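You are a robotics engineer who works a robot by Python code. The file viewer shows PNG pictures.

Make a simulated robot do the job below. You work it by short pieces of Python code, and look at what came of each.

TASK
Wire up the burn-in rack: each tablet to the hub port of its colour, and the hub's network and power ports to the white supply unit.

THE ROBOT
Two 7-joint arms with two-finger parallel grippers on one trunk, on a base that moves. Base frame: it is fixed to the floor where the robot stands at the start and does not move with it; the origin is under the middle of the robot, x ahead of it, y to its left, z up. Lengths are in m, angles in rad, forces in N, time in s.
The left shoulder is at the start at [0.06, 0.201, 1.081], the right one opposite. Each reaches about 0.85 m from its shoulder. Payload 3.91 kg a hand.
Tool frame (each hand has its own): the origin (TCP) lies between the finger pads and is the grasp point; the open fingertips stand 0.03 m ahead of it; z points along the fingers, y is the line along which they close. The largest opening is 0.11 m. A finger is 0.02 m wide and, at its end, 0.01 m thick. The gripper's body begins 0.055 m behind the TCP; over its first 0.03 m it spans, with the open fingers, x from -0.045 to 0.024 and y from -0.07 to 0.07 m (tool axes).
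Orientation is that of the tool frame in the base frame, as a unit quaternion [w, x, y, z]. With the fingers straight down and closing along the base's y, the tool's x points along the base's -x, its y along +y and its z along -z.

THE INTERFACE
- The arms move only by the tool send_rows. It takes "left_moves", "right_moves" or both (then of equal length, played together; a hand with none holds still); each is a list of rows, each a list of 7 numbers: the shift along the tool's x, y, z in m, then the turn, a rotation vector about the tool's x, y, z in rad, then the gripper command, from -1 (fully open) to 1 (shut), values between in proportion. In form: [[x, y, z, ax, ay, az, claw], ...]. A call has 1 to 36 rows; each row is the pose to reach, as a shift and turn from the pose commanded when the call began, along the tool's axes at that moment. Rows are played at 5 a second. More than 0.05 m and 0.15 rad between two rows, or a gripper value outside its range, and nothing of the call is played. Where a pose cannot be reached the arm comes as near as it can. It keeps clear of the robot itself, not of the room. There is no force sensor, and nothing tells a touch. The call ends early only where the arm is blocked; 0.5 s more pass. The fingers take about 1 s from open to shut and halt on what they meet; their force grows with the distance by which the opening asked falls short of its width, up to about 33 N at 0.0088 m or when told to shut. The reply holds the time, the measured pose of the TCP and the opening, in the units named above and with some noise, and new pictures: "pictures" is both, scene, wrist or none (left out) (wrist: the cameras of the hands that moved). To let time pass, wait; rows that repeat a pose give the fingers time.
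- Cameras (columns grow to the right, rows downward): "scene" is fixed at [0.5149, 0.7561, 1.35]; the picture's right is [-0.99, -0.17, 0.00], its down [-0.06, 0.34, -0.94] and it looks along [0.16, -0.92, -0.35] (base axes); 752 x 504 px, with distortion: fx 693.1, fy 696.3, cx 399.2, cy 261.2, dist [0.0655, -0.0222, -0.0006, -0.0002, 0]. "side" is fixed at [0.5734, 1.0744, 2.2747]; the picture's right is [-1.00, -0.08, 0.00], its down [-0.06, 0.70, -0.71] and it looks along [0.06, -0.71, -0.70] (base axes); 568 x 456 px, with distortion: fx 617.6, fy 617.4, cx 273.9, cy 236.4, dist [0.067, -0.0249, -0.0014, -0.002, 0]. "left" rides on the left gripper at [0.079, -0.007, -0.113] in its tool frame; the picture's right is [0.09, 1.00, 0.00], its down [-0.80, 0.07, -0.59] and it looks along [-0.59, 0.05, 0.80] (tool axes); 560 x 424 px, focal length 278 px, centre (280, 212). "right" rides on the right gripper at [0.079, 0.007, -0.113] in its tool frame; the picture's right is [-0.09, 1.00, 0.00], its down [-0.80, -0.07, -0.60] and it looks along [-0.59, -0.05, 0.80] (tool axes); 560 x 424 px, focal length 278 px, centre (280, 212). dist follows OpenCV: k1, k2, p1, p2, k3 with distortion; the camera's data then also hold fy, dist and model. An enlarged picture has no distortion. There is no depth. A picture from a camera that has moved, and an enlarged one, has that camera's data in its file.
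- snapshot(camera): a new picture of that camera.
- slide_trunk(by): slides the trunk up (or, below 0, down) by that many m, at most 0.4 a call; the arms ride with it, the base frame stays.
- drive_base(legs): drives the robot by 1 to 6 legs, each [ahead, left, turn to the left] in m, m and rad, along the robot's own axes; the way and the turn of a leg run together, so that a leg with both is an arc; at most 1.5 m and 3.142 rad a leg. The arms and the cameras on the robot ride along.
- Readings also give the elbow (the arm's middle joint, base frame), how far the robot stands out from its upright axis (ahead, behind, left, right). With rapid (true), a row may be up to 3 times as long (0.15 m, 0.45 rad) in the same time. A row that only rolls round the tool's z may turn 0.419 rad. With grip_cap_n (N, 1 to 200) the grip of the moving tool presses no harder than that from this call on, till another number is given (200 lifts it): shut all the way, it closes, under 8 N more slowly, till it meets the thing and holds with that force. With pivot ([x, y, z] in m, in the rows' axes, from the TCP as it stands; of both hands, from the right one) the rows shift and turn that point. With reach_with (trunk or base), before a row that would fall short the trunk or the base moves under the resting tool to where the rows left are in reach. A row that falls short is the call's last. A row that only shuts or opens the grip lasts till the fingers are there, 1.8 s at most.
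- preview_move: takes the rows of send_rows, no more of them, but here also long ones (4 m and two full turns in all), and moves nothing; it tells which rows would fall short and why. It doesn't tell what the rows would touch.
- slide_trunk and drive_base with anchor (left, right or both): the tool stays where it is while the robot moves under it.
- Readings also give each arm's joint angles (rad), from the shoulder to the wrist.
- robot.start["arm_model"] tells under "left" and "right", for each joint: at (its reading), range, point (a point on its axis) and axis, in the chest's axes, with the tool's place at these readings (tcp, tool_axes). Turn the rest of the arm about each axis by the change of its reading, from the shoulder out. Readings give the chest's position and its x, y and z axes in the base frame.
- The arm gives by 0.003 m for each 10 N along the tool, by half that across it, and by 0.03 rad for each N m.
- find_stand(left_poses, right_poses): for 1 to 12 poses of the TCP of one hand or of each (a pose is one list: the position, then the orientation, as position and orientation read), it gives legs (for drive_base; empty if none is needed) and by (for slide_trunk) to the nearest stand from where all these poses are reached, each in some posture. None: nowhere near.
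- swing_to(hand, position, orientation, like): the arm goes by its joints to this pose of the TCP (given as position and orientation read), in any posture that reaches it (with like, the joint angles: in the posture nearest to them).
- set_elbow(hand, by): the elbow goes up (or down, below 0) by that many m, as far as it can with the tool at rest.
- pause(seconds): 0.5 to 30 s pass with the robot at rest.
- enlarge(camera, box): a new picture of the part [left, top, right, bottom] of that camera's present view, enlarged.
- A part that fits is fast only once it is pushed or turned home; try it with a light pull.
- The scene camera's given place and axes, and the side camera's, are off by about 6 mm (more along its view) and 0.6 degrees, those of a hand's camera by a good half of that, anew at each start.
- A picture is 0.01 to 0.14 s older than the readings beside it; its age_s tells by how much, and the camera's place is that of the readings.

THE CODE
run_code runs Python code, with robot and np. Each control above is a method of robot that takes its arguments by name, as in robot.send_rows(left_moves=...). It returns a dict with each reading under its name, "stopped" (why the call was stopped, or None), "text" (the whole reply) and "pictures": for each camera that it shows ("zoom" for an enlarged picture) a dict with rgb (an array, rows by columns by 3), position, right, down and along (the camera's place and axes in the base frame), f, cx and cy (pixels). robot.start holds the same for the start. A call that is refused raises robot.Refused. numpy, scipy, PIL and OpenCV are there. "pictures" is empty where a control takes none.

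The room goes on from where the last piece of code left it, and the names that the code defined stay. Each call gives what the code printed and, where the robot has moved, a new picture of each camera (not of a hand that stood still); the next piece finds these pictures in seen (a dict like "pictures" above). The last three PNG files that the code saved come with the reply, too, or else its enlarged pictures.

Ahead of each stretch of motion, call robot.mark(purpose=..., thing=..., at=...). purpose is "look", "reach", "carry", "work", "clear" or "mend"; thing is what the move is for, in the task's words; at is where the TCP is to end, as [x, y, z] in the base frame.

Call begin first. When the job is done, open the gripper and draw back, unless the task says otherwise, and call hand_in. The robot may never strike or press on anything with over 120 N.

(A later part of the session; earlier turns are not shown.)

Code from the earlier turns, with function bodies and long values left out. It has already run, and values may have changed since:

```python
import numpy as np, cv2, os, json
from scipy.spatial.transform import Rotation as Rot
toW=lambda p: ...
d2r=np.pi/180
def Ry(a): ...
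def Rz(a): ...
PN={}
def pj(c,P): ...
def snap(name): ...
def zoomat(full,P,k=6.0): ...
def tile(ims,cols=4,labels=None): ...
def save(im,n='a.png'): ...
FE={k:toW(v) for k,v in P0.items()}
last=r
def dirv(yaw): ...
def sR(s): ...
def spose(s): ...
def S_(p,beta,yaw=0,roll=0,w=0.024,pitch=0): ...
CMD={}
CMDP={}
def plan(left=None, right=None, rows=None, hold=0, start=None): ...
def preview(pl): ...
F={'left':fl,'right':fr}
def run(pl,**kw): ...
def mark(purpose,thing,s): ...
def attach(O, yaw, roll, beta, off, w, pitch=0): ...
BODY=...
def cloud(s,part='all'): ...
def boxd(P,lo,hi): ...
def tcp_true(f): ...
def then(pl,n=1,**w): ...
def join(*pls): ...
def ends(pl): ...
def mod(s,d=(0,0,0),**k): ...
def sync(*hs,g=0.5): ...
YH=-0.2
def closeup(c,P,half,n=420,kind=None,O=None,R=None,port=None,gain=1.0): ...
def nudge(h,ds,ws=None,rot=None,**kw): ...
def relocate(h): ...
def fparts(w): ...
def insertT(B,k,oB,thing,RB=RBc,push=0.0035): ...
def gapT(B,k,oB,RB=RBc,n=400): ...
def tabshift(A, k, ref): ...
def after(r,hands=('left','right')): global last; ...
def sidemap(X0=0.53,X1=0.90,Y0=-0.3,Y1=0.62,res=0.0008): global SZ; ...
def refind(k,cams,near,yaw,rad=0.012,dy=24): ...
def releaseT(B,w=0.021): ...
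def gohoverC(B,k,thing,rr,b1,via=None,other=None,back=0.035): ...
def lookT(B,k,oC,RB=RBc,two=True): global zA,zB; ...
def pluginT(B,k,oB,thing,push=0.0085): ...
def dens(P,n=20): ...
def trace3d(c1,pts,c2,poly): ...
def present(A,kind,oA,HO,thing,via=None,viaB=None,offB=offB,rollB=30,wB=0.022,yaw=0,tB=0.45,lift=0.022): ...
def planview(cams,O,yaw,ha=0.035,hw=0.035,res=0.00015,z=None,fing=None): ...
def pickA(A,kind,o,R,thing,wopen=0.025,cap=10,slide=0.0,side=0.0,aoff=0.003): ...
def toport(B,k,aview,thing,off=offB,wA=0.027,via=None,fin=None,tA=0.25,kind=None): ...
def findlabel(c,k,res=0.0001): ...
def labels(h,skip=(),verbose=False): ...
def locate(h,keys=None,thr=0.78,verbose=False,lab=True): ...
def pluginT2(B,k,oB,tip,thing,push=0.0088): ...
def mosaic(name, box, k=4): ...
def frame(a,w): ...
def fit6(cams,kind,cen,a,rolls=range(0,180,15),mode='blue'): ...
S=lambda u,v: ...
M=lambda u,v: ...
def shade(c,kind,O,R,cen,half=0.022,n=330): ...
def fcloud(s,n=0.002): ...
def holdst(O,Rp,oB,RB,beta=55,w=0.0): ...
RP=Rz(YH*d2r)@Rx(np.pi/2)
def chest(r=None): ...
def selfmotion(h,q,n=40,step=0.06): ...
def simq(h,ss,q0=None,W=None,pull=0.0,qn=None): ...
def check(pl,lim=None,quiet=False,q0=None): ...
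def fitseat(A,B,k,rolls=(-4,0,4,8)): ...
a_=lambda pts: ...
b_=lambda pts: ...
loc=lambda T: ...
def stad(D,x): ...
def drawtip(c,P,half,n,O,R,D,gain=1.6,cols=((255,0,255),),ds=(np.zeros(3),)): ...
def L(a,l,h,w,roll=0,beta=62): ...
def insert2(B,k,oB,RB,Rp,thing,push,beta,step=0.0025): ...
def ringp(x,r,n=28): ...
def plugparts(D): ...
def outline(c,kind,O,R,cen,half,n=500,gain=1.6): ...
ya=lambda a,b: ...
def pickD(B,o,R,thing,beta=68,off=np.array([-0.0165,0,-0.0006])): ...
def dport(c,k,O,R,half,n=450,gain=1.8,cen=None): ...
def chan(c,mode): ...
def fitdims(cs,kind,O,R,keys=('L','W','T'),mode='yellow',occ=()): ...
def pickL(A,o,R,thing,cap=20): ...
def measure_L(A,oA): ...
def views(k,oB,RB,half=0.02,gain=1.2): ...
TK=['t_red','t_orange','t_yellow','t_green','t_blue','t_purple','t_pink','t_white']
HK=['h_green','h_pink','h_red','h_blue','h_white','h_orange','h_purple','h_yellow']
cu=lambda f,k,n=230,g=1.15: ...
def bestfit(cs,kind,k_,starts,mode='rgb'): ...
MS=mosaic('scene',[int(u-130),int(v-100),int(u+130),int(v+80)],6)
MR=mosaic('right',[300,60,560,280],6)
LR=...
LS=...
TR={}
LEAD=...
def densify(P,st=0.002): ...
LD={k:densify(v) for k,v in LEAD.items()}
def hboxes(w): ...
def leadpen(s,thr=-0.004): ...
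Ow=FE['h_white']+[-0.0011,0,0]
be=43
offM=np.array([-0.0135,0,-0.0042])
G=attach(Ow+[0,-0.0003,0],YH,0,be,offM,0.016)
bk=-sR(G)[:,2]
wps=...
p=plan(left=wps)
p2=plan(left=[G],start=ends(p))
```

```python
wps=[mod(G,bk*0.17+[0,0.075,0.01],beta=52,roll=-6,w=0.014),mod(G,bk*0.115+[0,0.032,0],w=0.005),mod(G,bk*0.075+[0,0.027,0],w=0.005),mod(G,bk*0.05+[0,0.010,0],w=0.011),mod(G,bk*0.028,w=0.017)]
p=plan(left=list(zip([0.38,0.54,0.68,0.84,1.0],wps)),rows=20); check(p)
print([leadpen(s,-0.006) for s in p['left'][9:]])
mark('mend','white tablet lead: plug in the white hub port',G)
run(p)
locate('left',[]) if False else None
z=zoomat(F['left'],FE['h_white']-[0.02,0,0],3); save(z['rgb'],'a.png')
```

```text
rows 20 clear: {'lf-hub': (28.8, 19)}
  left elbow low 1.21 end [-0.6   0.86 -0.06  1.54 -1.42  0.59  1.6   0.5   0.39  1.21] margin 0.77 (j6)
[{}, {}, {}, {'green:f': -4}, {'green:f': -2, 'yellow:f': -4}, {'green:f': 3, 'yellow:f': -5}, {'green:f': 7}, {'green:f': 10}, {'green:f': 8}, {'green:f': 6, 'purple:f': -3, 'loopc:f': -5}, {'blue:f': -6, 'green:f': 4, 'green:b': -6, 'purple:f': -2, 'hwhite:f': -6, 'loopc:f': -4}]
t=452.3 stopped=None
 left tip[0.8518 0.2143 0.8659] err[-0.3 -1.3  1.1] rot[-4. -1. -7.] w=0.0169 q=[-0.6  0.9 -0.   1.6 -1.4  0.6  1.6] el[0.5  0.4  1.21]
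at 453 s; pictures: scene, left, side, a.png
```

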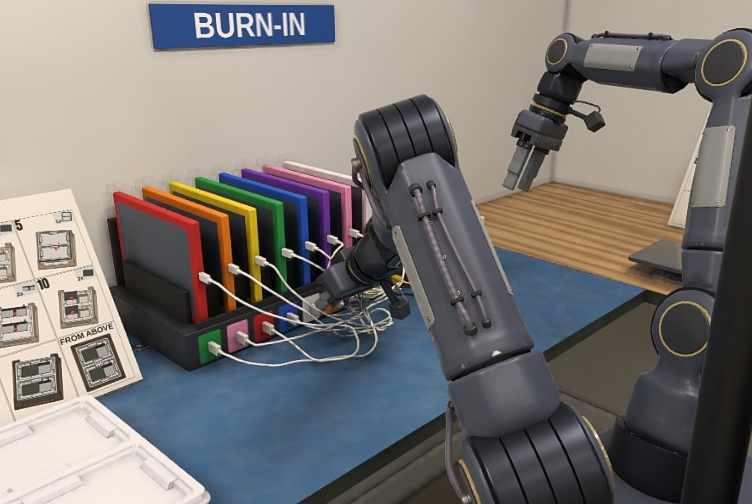

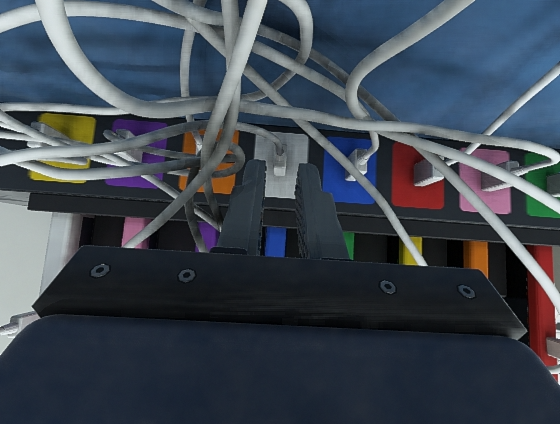

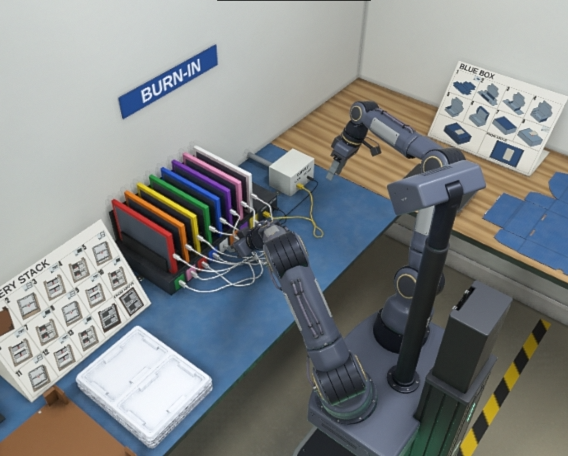

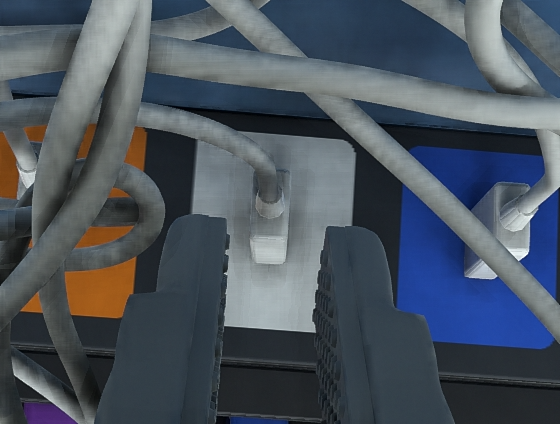

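```python
n=labels('left',[],True); relocate('left'); print(n,np.round(PN.get(('left',F['left']['pid']),np.zeros(6))*1000,2))
pt,Rt=tcp_true(F['left']); print('tip true',pt+0.03*Rt[:,2],'cmd',CMD['left'][:3], np.round(np.degrees(Rot.from_matrix(Rt@CMDP['left'][1].T).as_rotvec()),2))
z=zoomat(F['left'],FE['h_white']-[0.015,0,0],6); fs=snap('scene'); zs=zoomat(fs,FE['h_white']-[0.012,0,0],6)
Rt0=Rz(3.5*d2r)@Ry(3.8*d2r)@RP
ims=[closeup(z,FE['h_white']-[0.015,0,0],0.02,500,gain=1.4),closeup(z,FE['h_white']-[0.015,0,0],0.02,500,'A',FE['h_white'],RP,None,1.4),closeup(z,FE['h_white']-[0.015,0,0],0.02,500,'A',Ow,Rt0,None,1.4),
     closeup(zs,FE['h_white']-[0.012,0,0],0.03,500,gain=1.2),closeup(zs,FE['h_white']-[0.012,0,0],0.03,500,'A',FE['h_white'],RP,None,1.2),closeup(zs,FE['h_white']-[0.012,0,0],0.03,500,'A',Ow,Rt0,None,1.2)]
save(tile(ims,3),'a.png')
```

```text
h_pink {'l': np.float64(1.62), 'r': np.float64(1.5), 'b': np.float64(1.4)}
h_red {'l': np.float64(1.42), 'r': np.float64(1.45), 't': np.float64(2.05)}
h_blue {'l': np.float64(1.5), 'r': np.float64(1.4), 't': np.float64(1.92), 'b': np.float64(1.2)}
h_white {'l': np.float64(1.18), 'r': np.float64(1.12), 't': np.float64(1.84), 'b': np.float64(1.12)}
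h_orange {'l': np.float64(1.25), 'r': np.float64(1.12), 't': np.float64(1.78)}
h_purple {'l': np.float64(0.79), 't': np.float64(1.69), 'b': np.float64(0.91)}
h_yellow {'l': np.float64(0.84), 't': np.float64(1.61), 'b': np.float64(0.8)}
7 [-0.5   1.14  1.57  0.89 -0.29 -0.05]
tip true [0.8513 0.2155 0.8675] cmd [0.8521 0.2155 0.8648] [-0.15 -0.06 -0.4 ]
at 453 s; pictures: a.png
```

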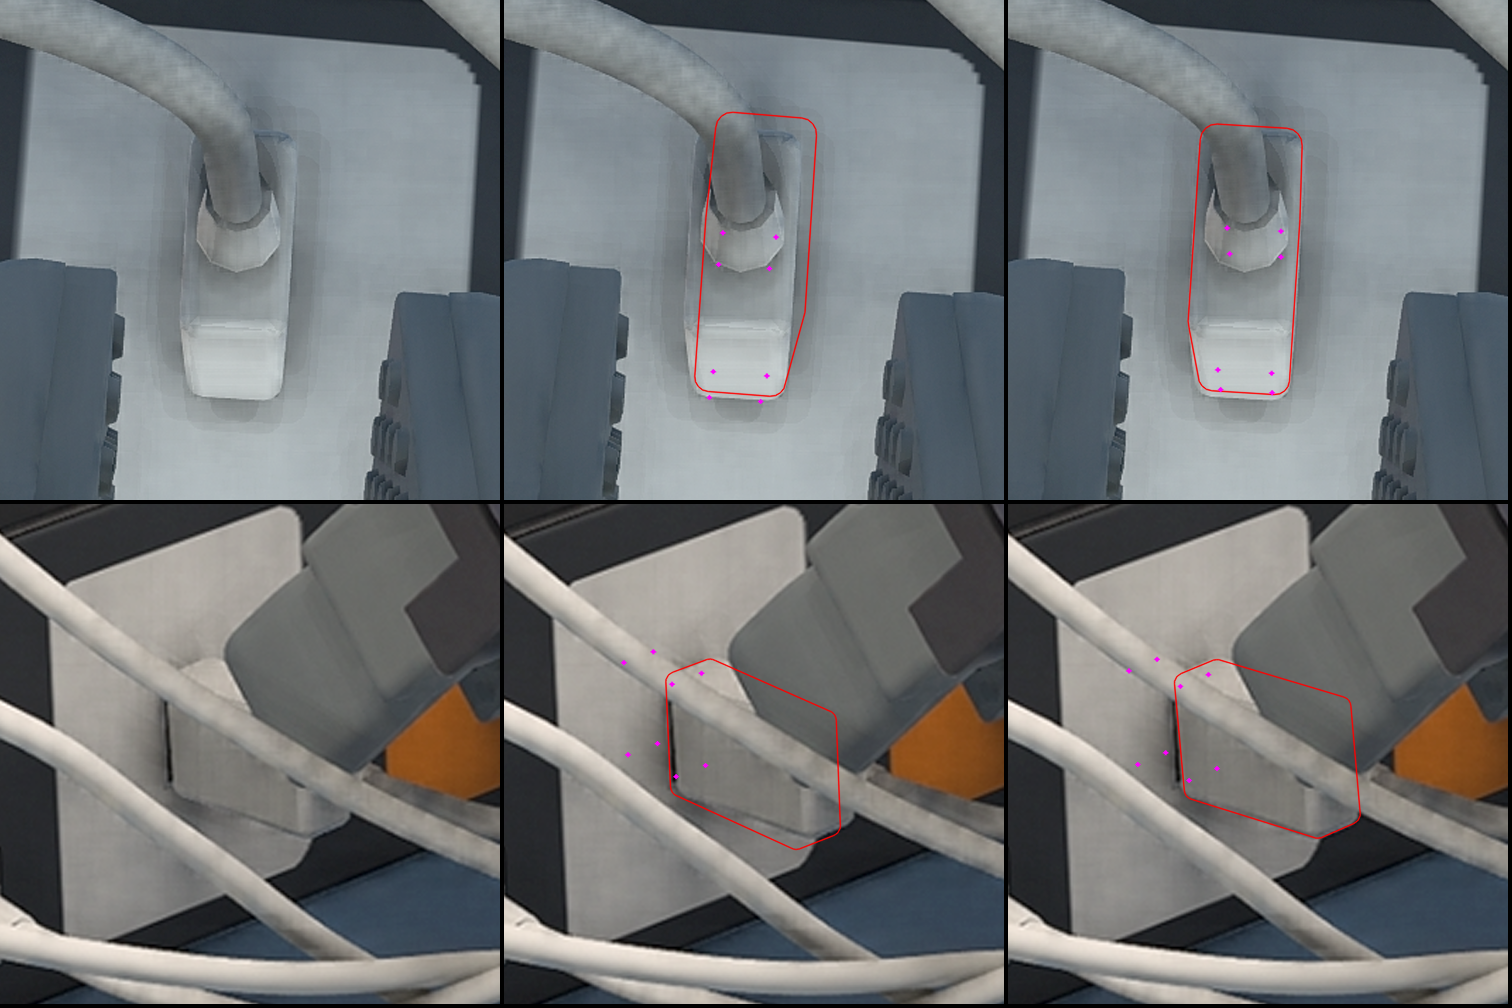

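```python
sync('left',g=0.9)
beF=41
G1=attach(Ow+[0.0002,-0.0001,0],YH,0,beF,offM,0.017,pitch=3.8)
p=plan(left=[G1],rows=4); p=then(p,1); p=then(p,1,left=0.0); check(p); print(np.round(p['left'],4))
mark('mend','white tablet lead: plug in the white hub port',G1)
run(p,grip_cap_n=22)
def look_hw(tag='a.png'):
    n=labels('left',[]); relocate('left'); pt,Rt=tcp_true(F['left']); print(n,'tip true',np.round(pt+0.03*Rt[:,2],4),'cmd',np.round(CMD['left'][:3],4), np.round(np.degrees(Rot.from_matrix(Rt@CMDP['left'][1].T).as_rotvec()),2))
    z=zoomat(F['left'],FE['h_white']-[0.015,0,0],6); fs=snap('scene'); zs=zoomat(fs,FE['h_white']-[0.012,0,0],6)
    ims=[closeup(z,FE['h_white']-[0.015,0,0],0.02,500,gain=1.6),closeup(z,FE['h_white']-[0.015,0,0],0.02,500,'A',FE['h_white'],RP,None,1.6),closeup(z,FE['h_white']-[0.015,0,0],0.02,500,'A',Ow,Ry(3.8*d2r)@RP,None,1.6),
     closeup(zs,FE['h_white']-[0.008,0,0],0.02,500,gain=1.2),closeup(zs,FE['h_white']-[0.008,0,0],0.02,500,'A',FE['h_white'],RP,None,1.2),closeup(zs,FE['h_white']-[0.008,0,0],0.02,500,'A',Ow,Ry(3.8*d2r)@RP,None,1.2)]
    save(tile(ims,3),tag); return z,zs
z,zs=look_hw()
```

```text
rows 6 clear: {'lf-hub': (8.1, 3), 'lf-tabs': (14.2, 3), 'lf-table': (19.5, 3)}
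  left elbow low 1.19 end [-0.53  0.93 -0.01  1.45 -1.39  0.59  1.53  0.52  0.39  1.19] margin 1.12 (j4)
[[ 0.8547  0.2155  0.864  42.6875 -0.2     0.5937  0.      0.017 ]
 [ 0.8619  0.2156  0.8569 42.     -0.2     1.9     0.      0.017 ]
 [ 0.8692  0.2156  0.8498 41.3125 -0.2     3.2062  0.      0.017 ]
 [ 0.8725  0.2157  0.8466 41.     -0.2     3.8     0.      0.017 ]
 [ 0.8725  0.2157  0.8466 41.     -0.2     3.8     0.      0.017 ]
 [ 0.8725  0.2157  0.8466 41.     -0.2     3.8     0.      0.    ]]
t=454.6 stopped=None
 left tip[0.8737 0.2143 0.8446] err[ 1.2 -1.3 -2. ] rot[6. 1. 9.] w=0.0071 q=[-0.5  0.9 -0.   1.4 -1.4  0.6  1.5] el[0.52 0.39 1.18]
4 tip true [0.873  0.2154 0.8457] cmd [0.8725 0.2157 0.8466] [0.36 0.04 0.51]
at 455 s; pictures: scene, left, side, a.png
```

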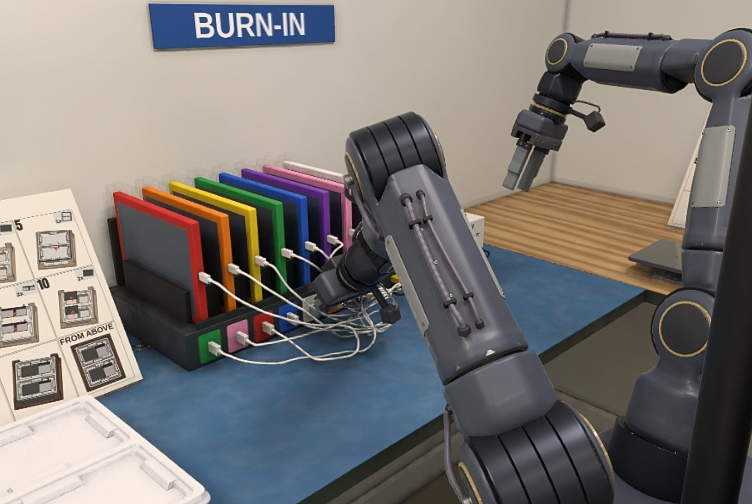

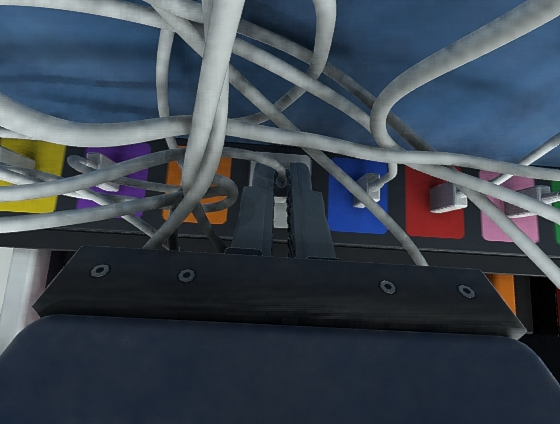

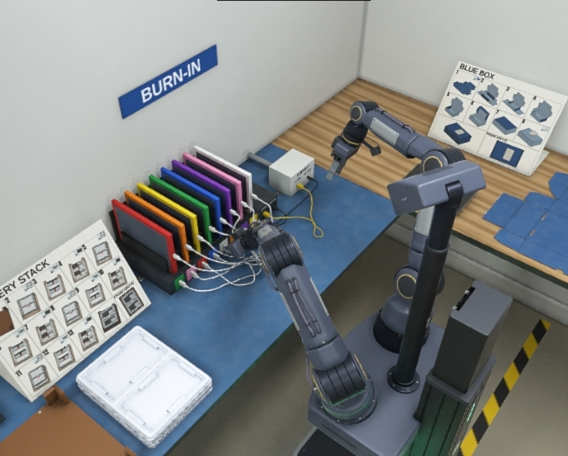

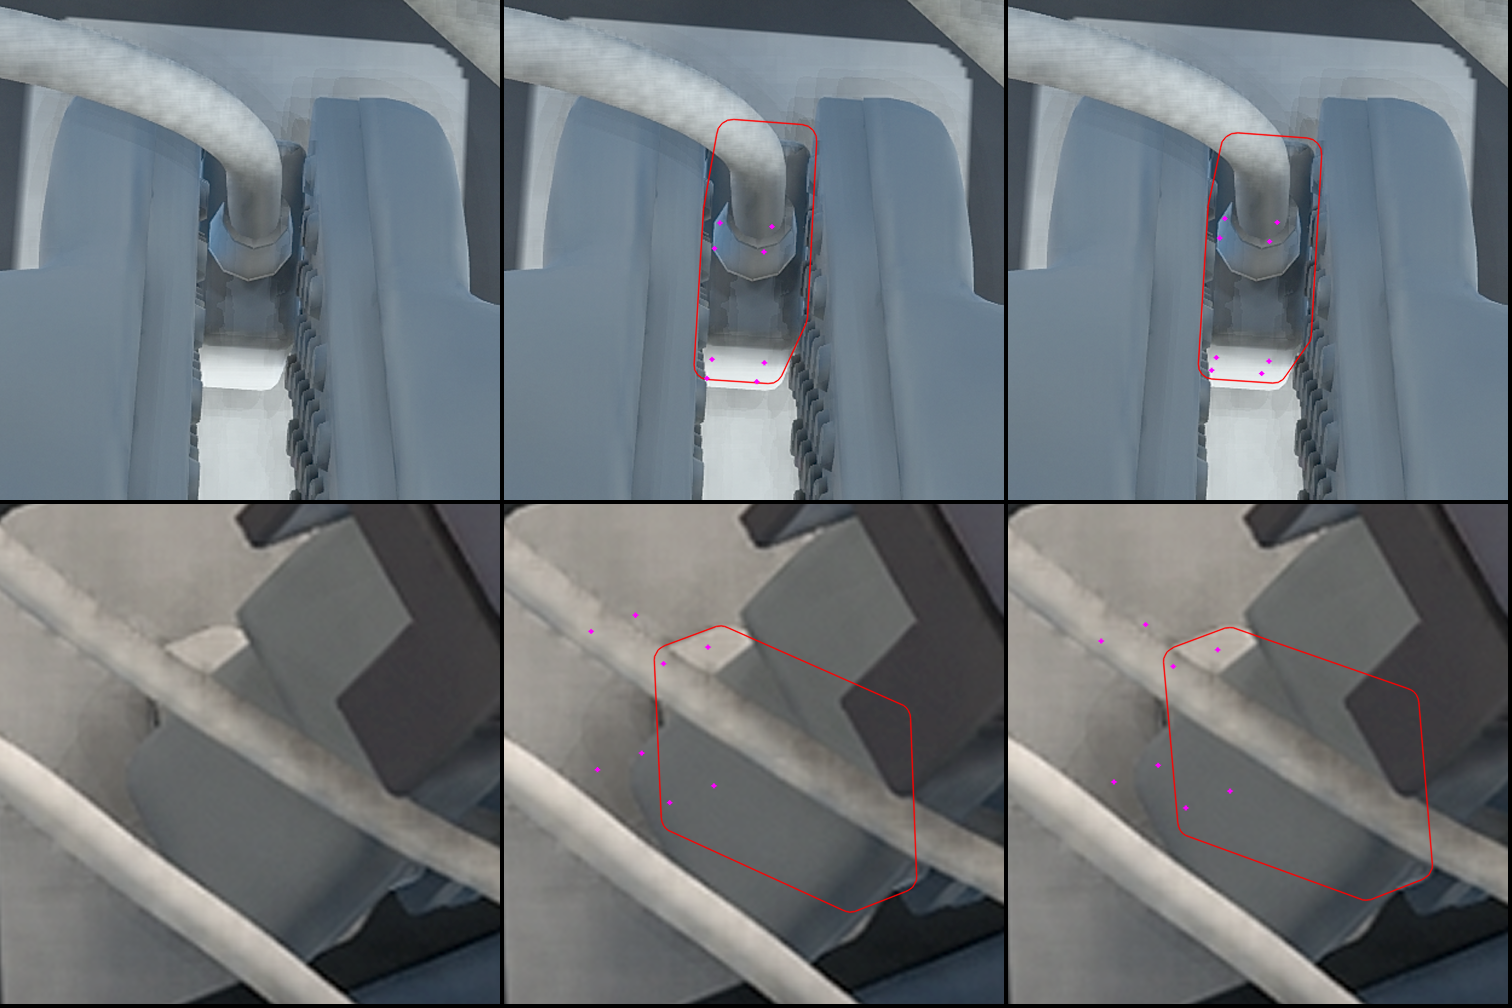

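```python
ax=dirv(YH)
G2=attach(Ow+[0.0002,-0.0001,0],YH,0,beF,offM,0.0,pitch=0.0)
seq=np.array([attach(Ow+[0.0002,-0.0001,0]+ax*0.0002,YH,0,beF,offM,0.0,pitch=1.9),mod(G2,ax*0.0008),mod(G2,ax*0.003),mod(G2,ax*0.005),mod(G2,ax*0.007),mod(G2,ax*0.007)])
p={'left':seq}; check(p); print(np.round(seq,4))
mark('mend','white tablet lead: plug in the white hub port',seq[-1])
run(p,grip_cap_n=28)
z,zs=look_hw()
```

```text
rows 6 clear: {'lf-hub': (1.4, 4), 'lf-tabs': (7.5, 4), 'lf-table': (18.1, 1)}
  left elbow low 1.19 end [-0.57  0.95 -0.08  1.47 -1.52  0.55  1.69  0.51  0.38  1.19] margin 1.11 (j2)
[[ 0.8728  0.2157  0.8461 41.     -0.2     1.9     0.      0.    ]
 [ 0.8735  0.2157  0.8457 41.     -0.2     0.      0.      0.    ]
 [ 0.8757  0.2157  0.8457 41.     -0.2     0.      0.      0.    ]
 [ 0.8777  0.2157  0.8457 41.     -0.2     0.      0.      0.    ]
 [ 0.8797  0.2156  0.8457 41.     -0.2     0.      0.      0.    ]
 [ 0.8797  0.2156  0.8457 41.     -0.2     0.      0.      0.    ]]
t=456.0 stopped=None
 left tip[0.8739 0.2131 0.8441] err[-5.8 -2.5 -1.6] rot[ 2. 10.  2.] w=0.0070 q=[-0.6  0.9 -0.1  1.5 -1.5  0.6  1.7] el[0.51 0.38 1.19]
3 tip true [0.8741 0.2156 0.8446] cmd [0.8797 0.2156 0.8457] [0.1  0.58 0.13]
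at 456 s; pictures: scene, left, side, a.png
```

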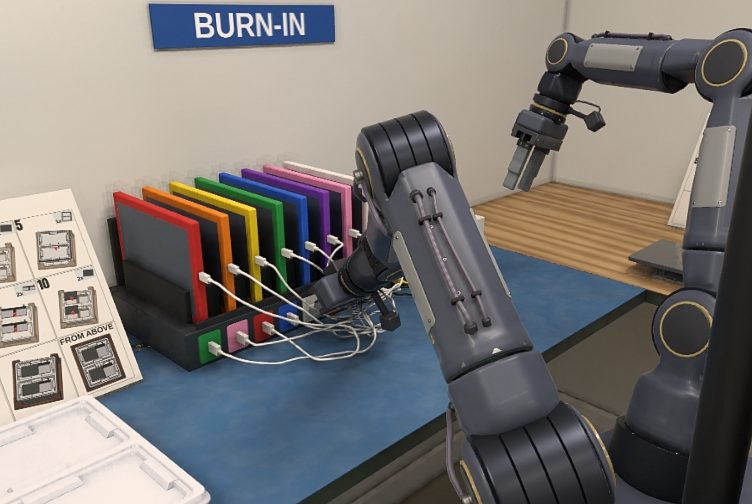

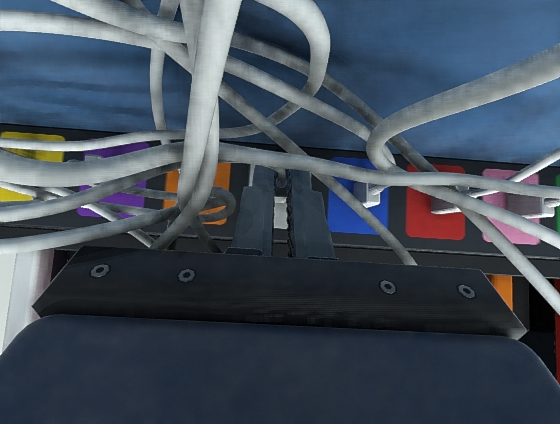

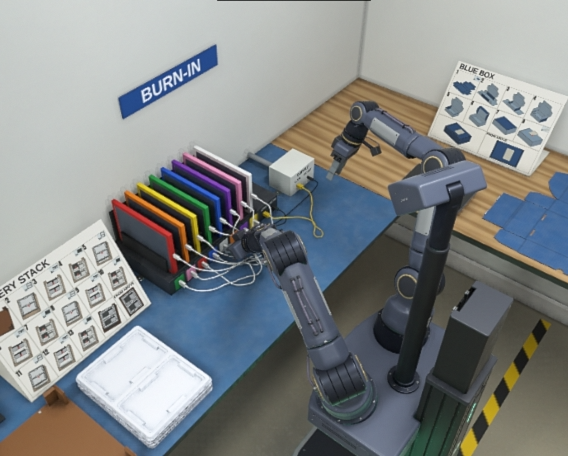

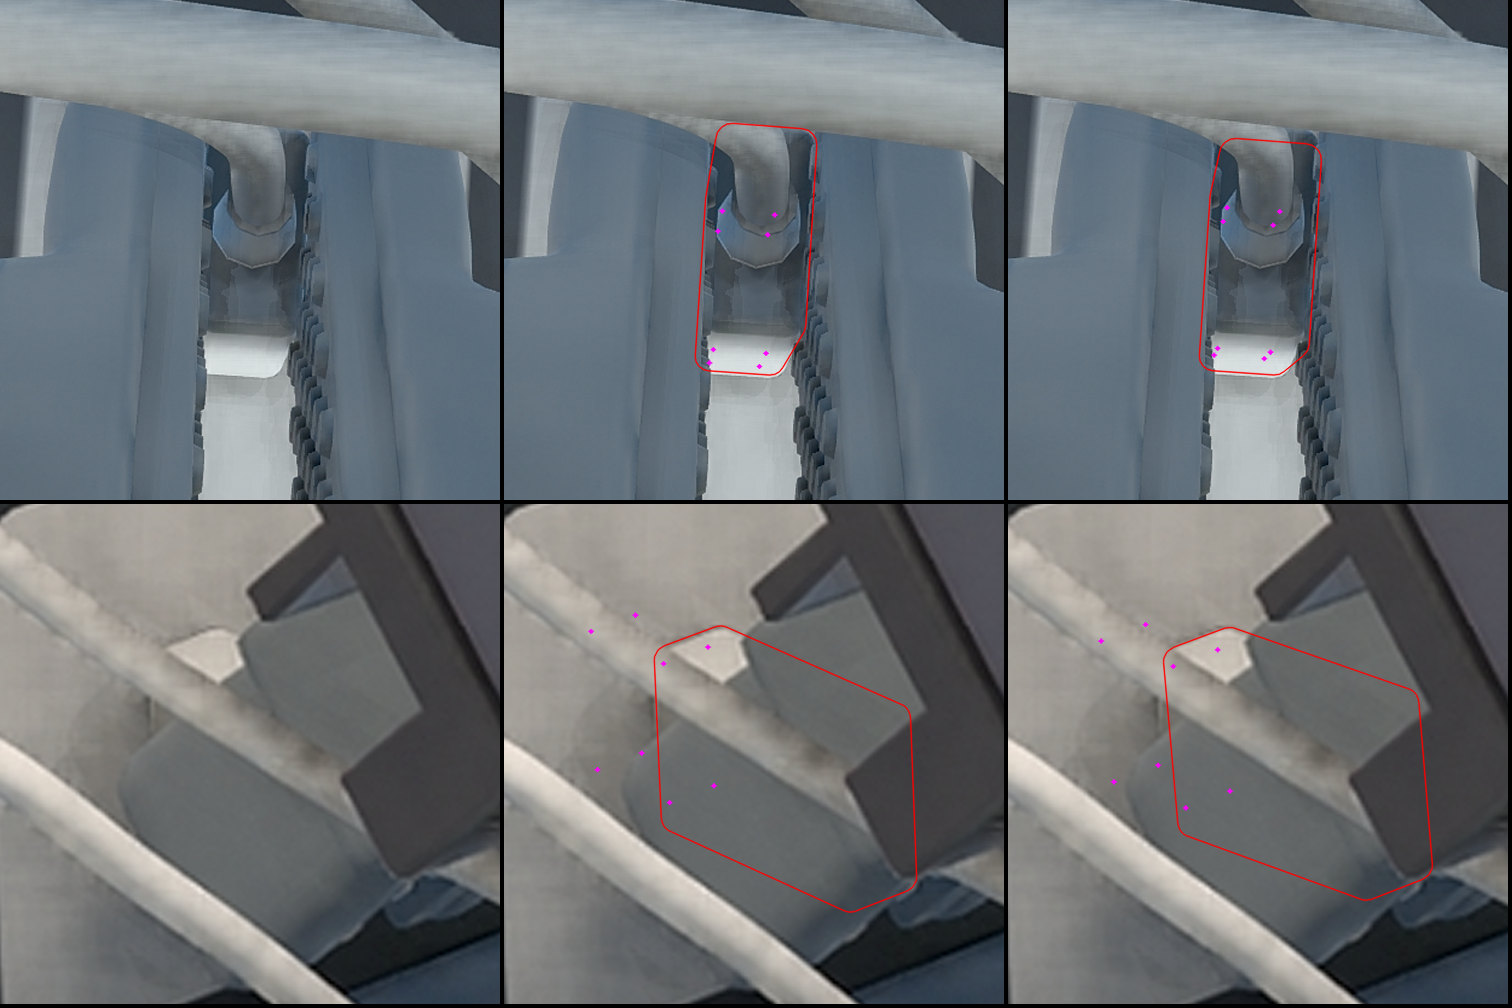

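```python
zs_push=zs; z_push=z
mark('work','white tablet lead: plug in the white hub port',mod(CMD['left'],-ax*0.0075))
nudge('left',[-ax*0.004,-ax*0.0076,-ax*0.0076])
z,zs=look_hw()
```

```text
t=456.7 stopped=None
 left tip[0.8747 0.2152 0.8437] err[ 2.5 -0.5 -1.9] rot[-0.  3.  3.] w=0.0070 q=[-0.6  0.9 -0.1  1.5 -1.5  0.6  1.7] el[0.51 0.38 1.19]
3 tip true [0.8743 0.2156 0.8446] cmd [0.8721 0.2157 0.8457] [-0.03  0.16  0.2 ]
at 457 s; pictures: scene, side, a.png
```

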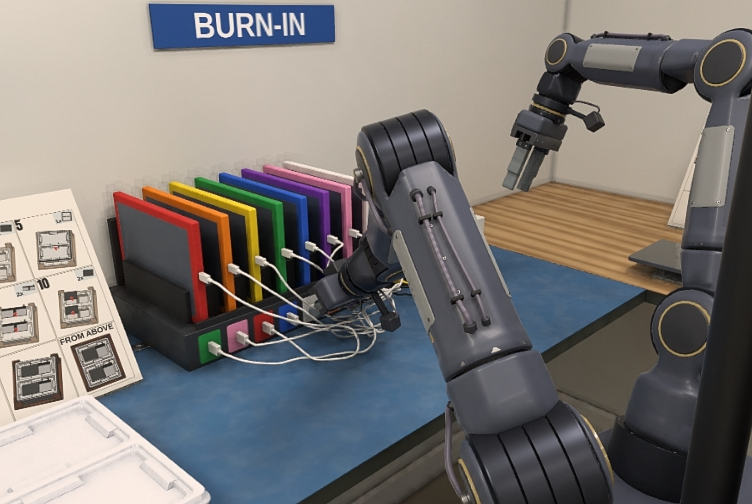

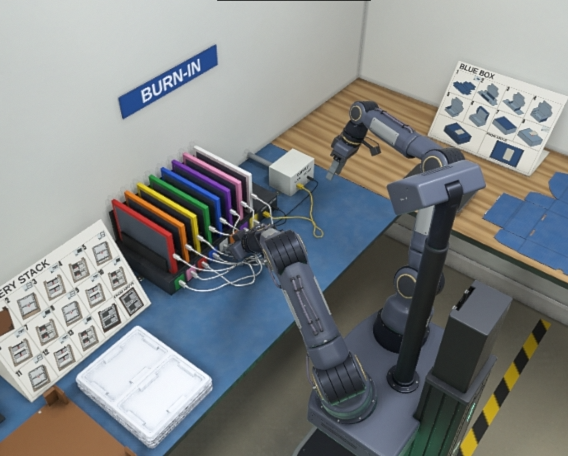

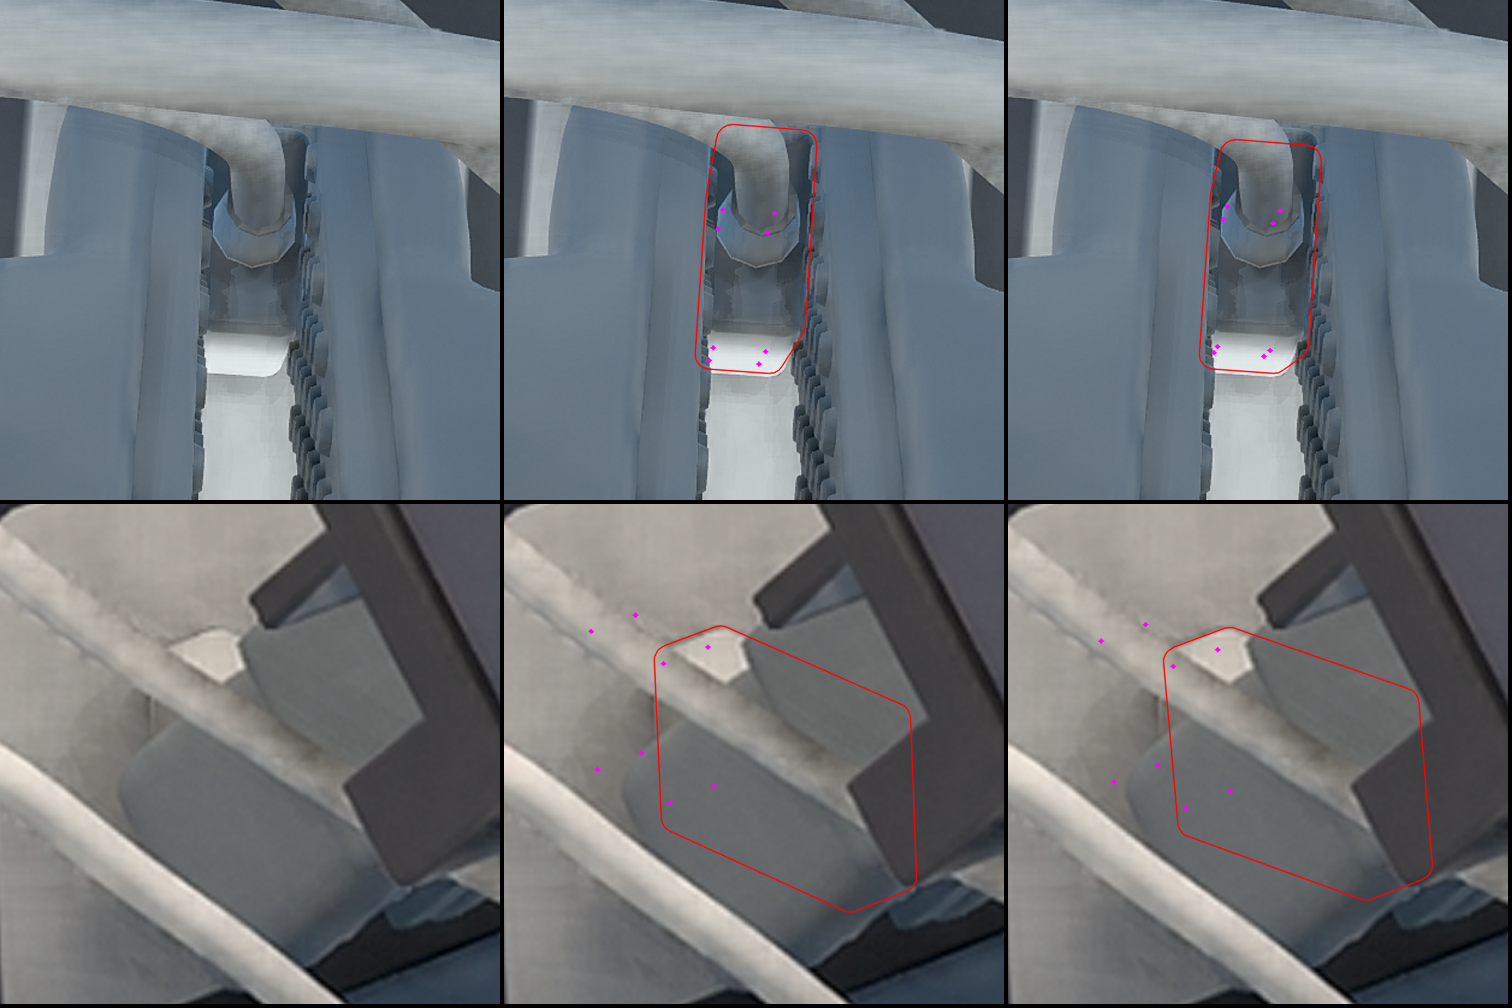

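```python
fs=snap('scene'); u,v=pj(fs,FE['h_white']-[0.09,0,-0.04])
MS2=mosaic('scene',[int(u-110),int(v-90),int(u+110),int(v+70)],6); save(MS2['rgb'],'a.png')
MR2=mosaic('right',[300,10,560,270],5); save(MR2['rgb'],'b.png')
```

```text
at 457 s; pictures: a.png, b.png
```

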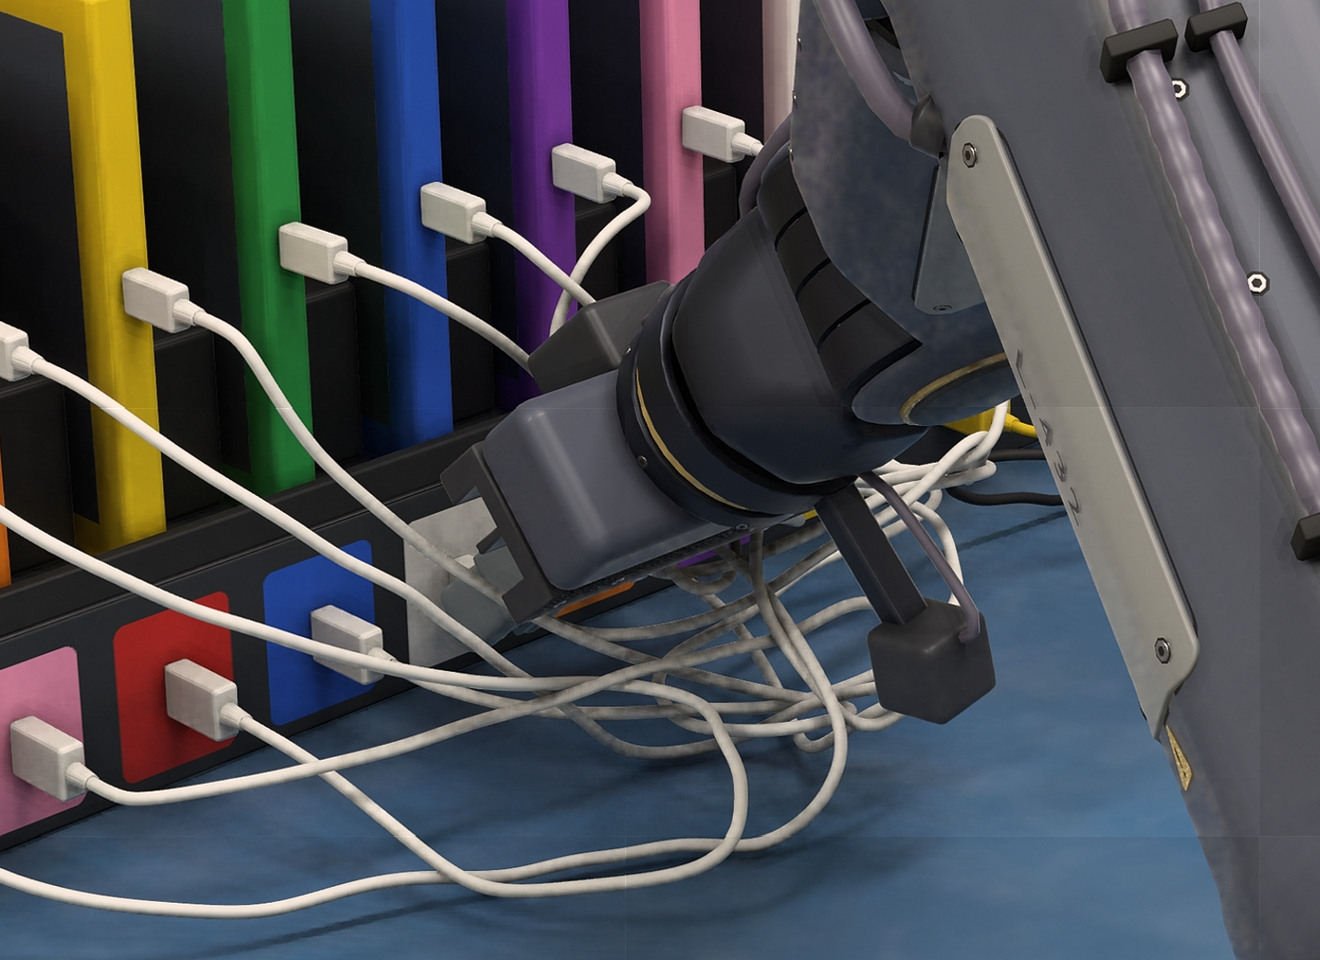

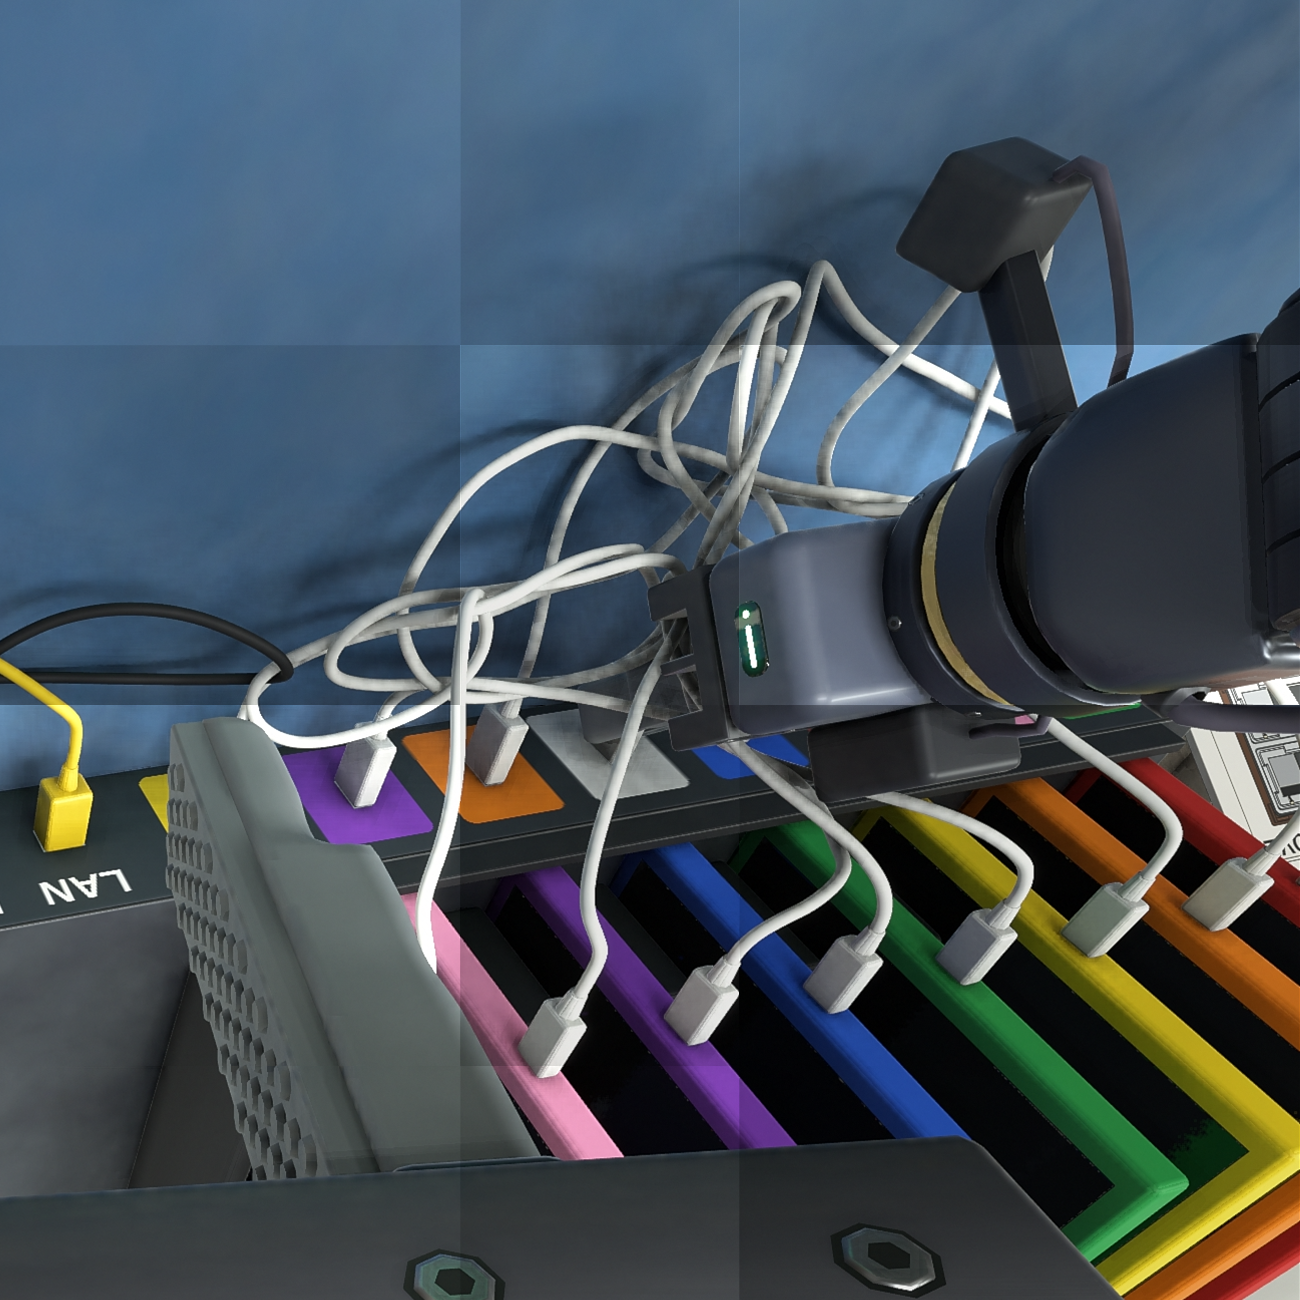

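```python
b0=mod(CMD['left'],ax*0.002+[0,0,-0.0005],w=0.0)
b0o=mod(b0,w=0.016); bk=-sR(b0)[:,2]
p0={'left':np.array([b0,b0o])}
wps=[mod(b0o,bk*0.03+[0,0,0.001]),mod(b0o,bk*0.06+[0,0.010,0.002],w=0.012),mod(b0o,bk*0.115+[0,0.028,0.002],w=0.010),mod(b0o,bk*0.175+[0,0.075,0.02],beta=52,roll=-6,w=0.022),S_([0.655,0.44,1.10],80,5,-25,0.05)]
p1=plan(left=list(zip([0.16,0.3,0.47,0.64,1.0],wps)),rows=19,start=ends(p0)); p=join(p0,p1); check(p)
print([leadpen(s,-0.004) for s in p['left'][2:14]])
mark('clear','white tablet lead: plug in the white hub port',wps[-1])
run(p)
```

```text
rows 21 clear: {'lf-hub': (6.9, 1), 'lf-tabs': (13.1, 1), 'lf-table': (17.6, 0)}
  left elbow low 1.19 end [-0.06  0.04  0.08  1.44  0.04  1.45  0.22  0.3   0.56  1.27] margin 0.56 (j6)
[{'blue:b': -2, 'green:b': 17, 'purple:f': -4, 'pink:b': 18, 'hwhite:f': -4, 'loopc:f': -3, 'loopc:b': -3}, {'green:f': 4, 'green:b': 5, 'purple:f': -3, 'pink:b': 6, 'hwhite:f': -4, 'loopc:f': -3}, {'green:f': 5, 'purple:f': -3, 'loopc:f': -3}, {'green:f': 7}, {'green:f': 10}, {'green:f': 8}, {'green:f': 2}, {'green:f': -4}, {}, {}, {}, {}]
t=462.2 stopped=None
 left tip[0.6557 0.4377 1.0995] err[ 0.7 -2.3 -0.5] rot[-6.  0.  1.] w=0.0498 q=[-0.1  0.   0.1  1.4  0.   1.4  0.2] el[0.3  0.56 1.27]
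at 462 s; pictures: scene, left, side
```

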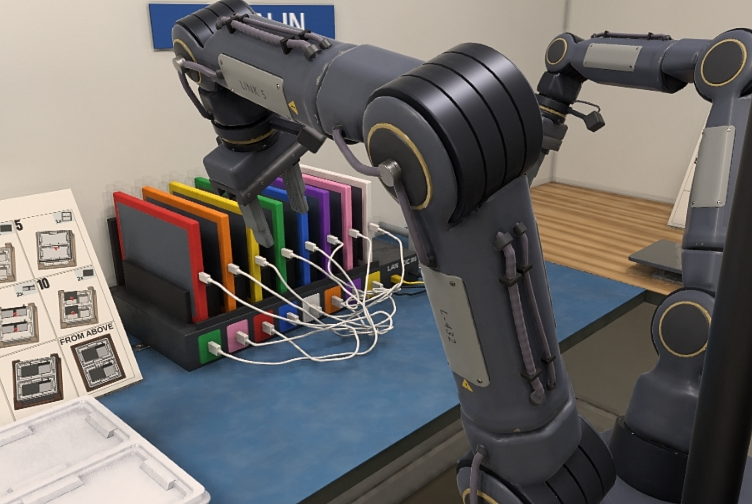

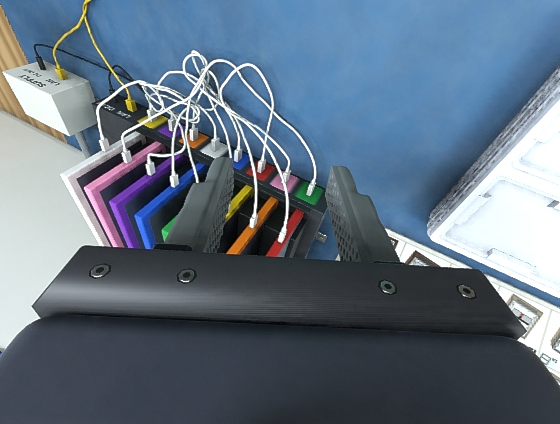

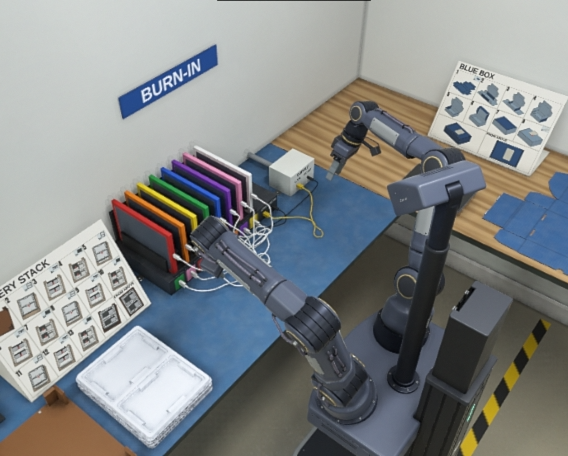

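```python
fs=snap('scene'); fd=snap('side'); fr=snap('right'); fl=snap('left')
ims=[closeup(zoomat(fs,FE[k]-[0.01,0,0],6),FE[k]-[0.008,0,0],0.02,440,gain=1.2) for k in TK]; save(tile(ims,4,TK),'a.png')
ims=[closeup(zoomat(fs,FE[k]-[0.01,0,0],6),FE[k]-[0.008,0,0],0.02,440,gain=1.3) for k in HK]; save(tile(ims,4,HK),'b.png')
ims=[closeup(zoomat(fr,FE[k]-[0.01,0,0],6),FE[k]-[0.008,0,0],0.024,440,gain=1.3) for k in HK]; save(tile(ims,4,HK),'c.png')
```

```text
at 462 s; pictures: a.png, b.png, c.png
```

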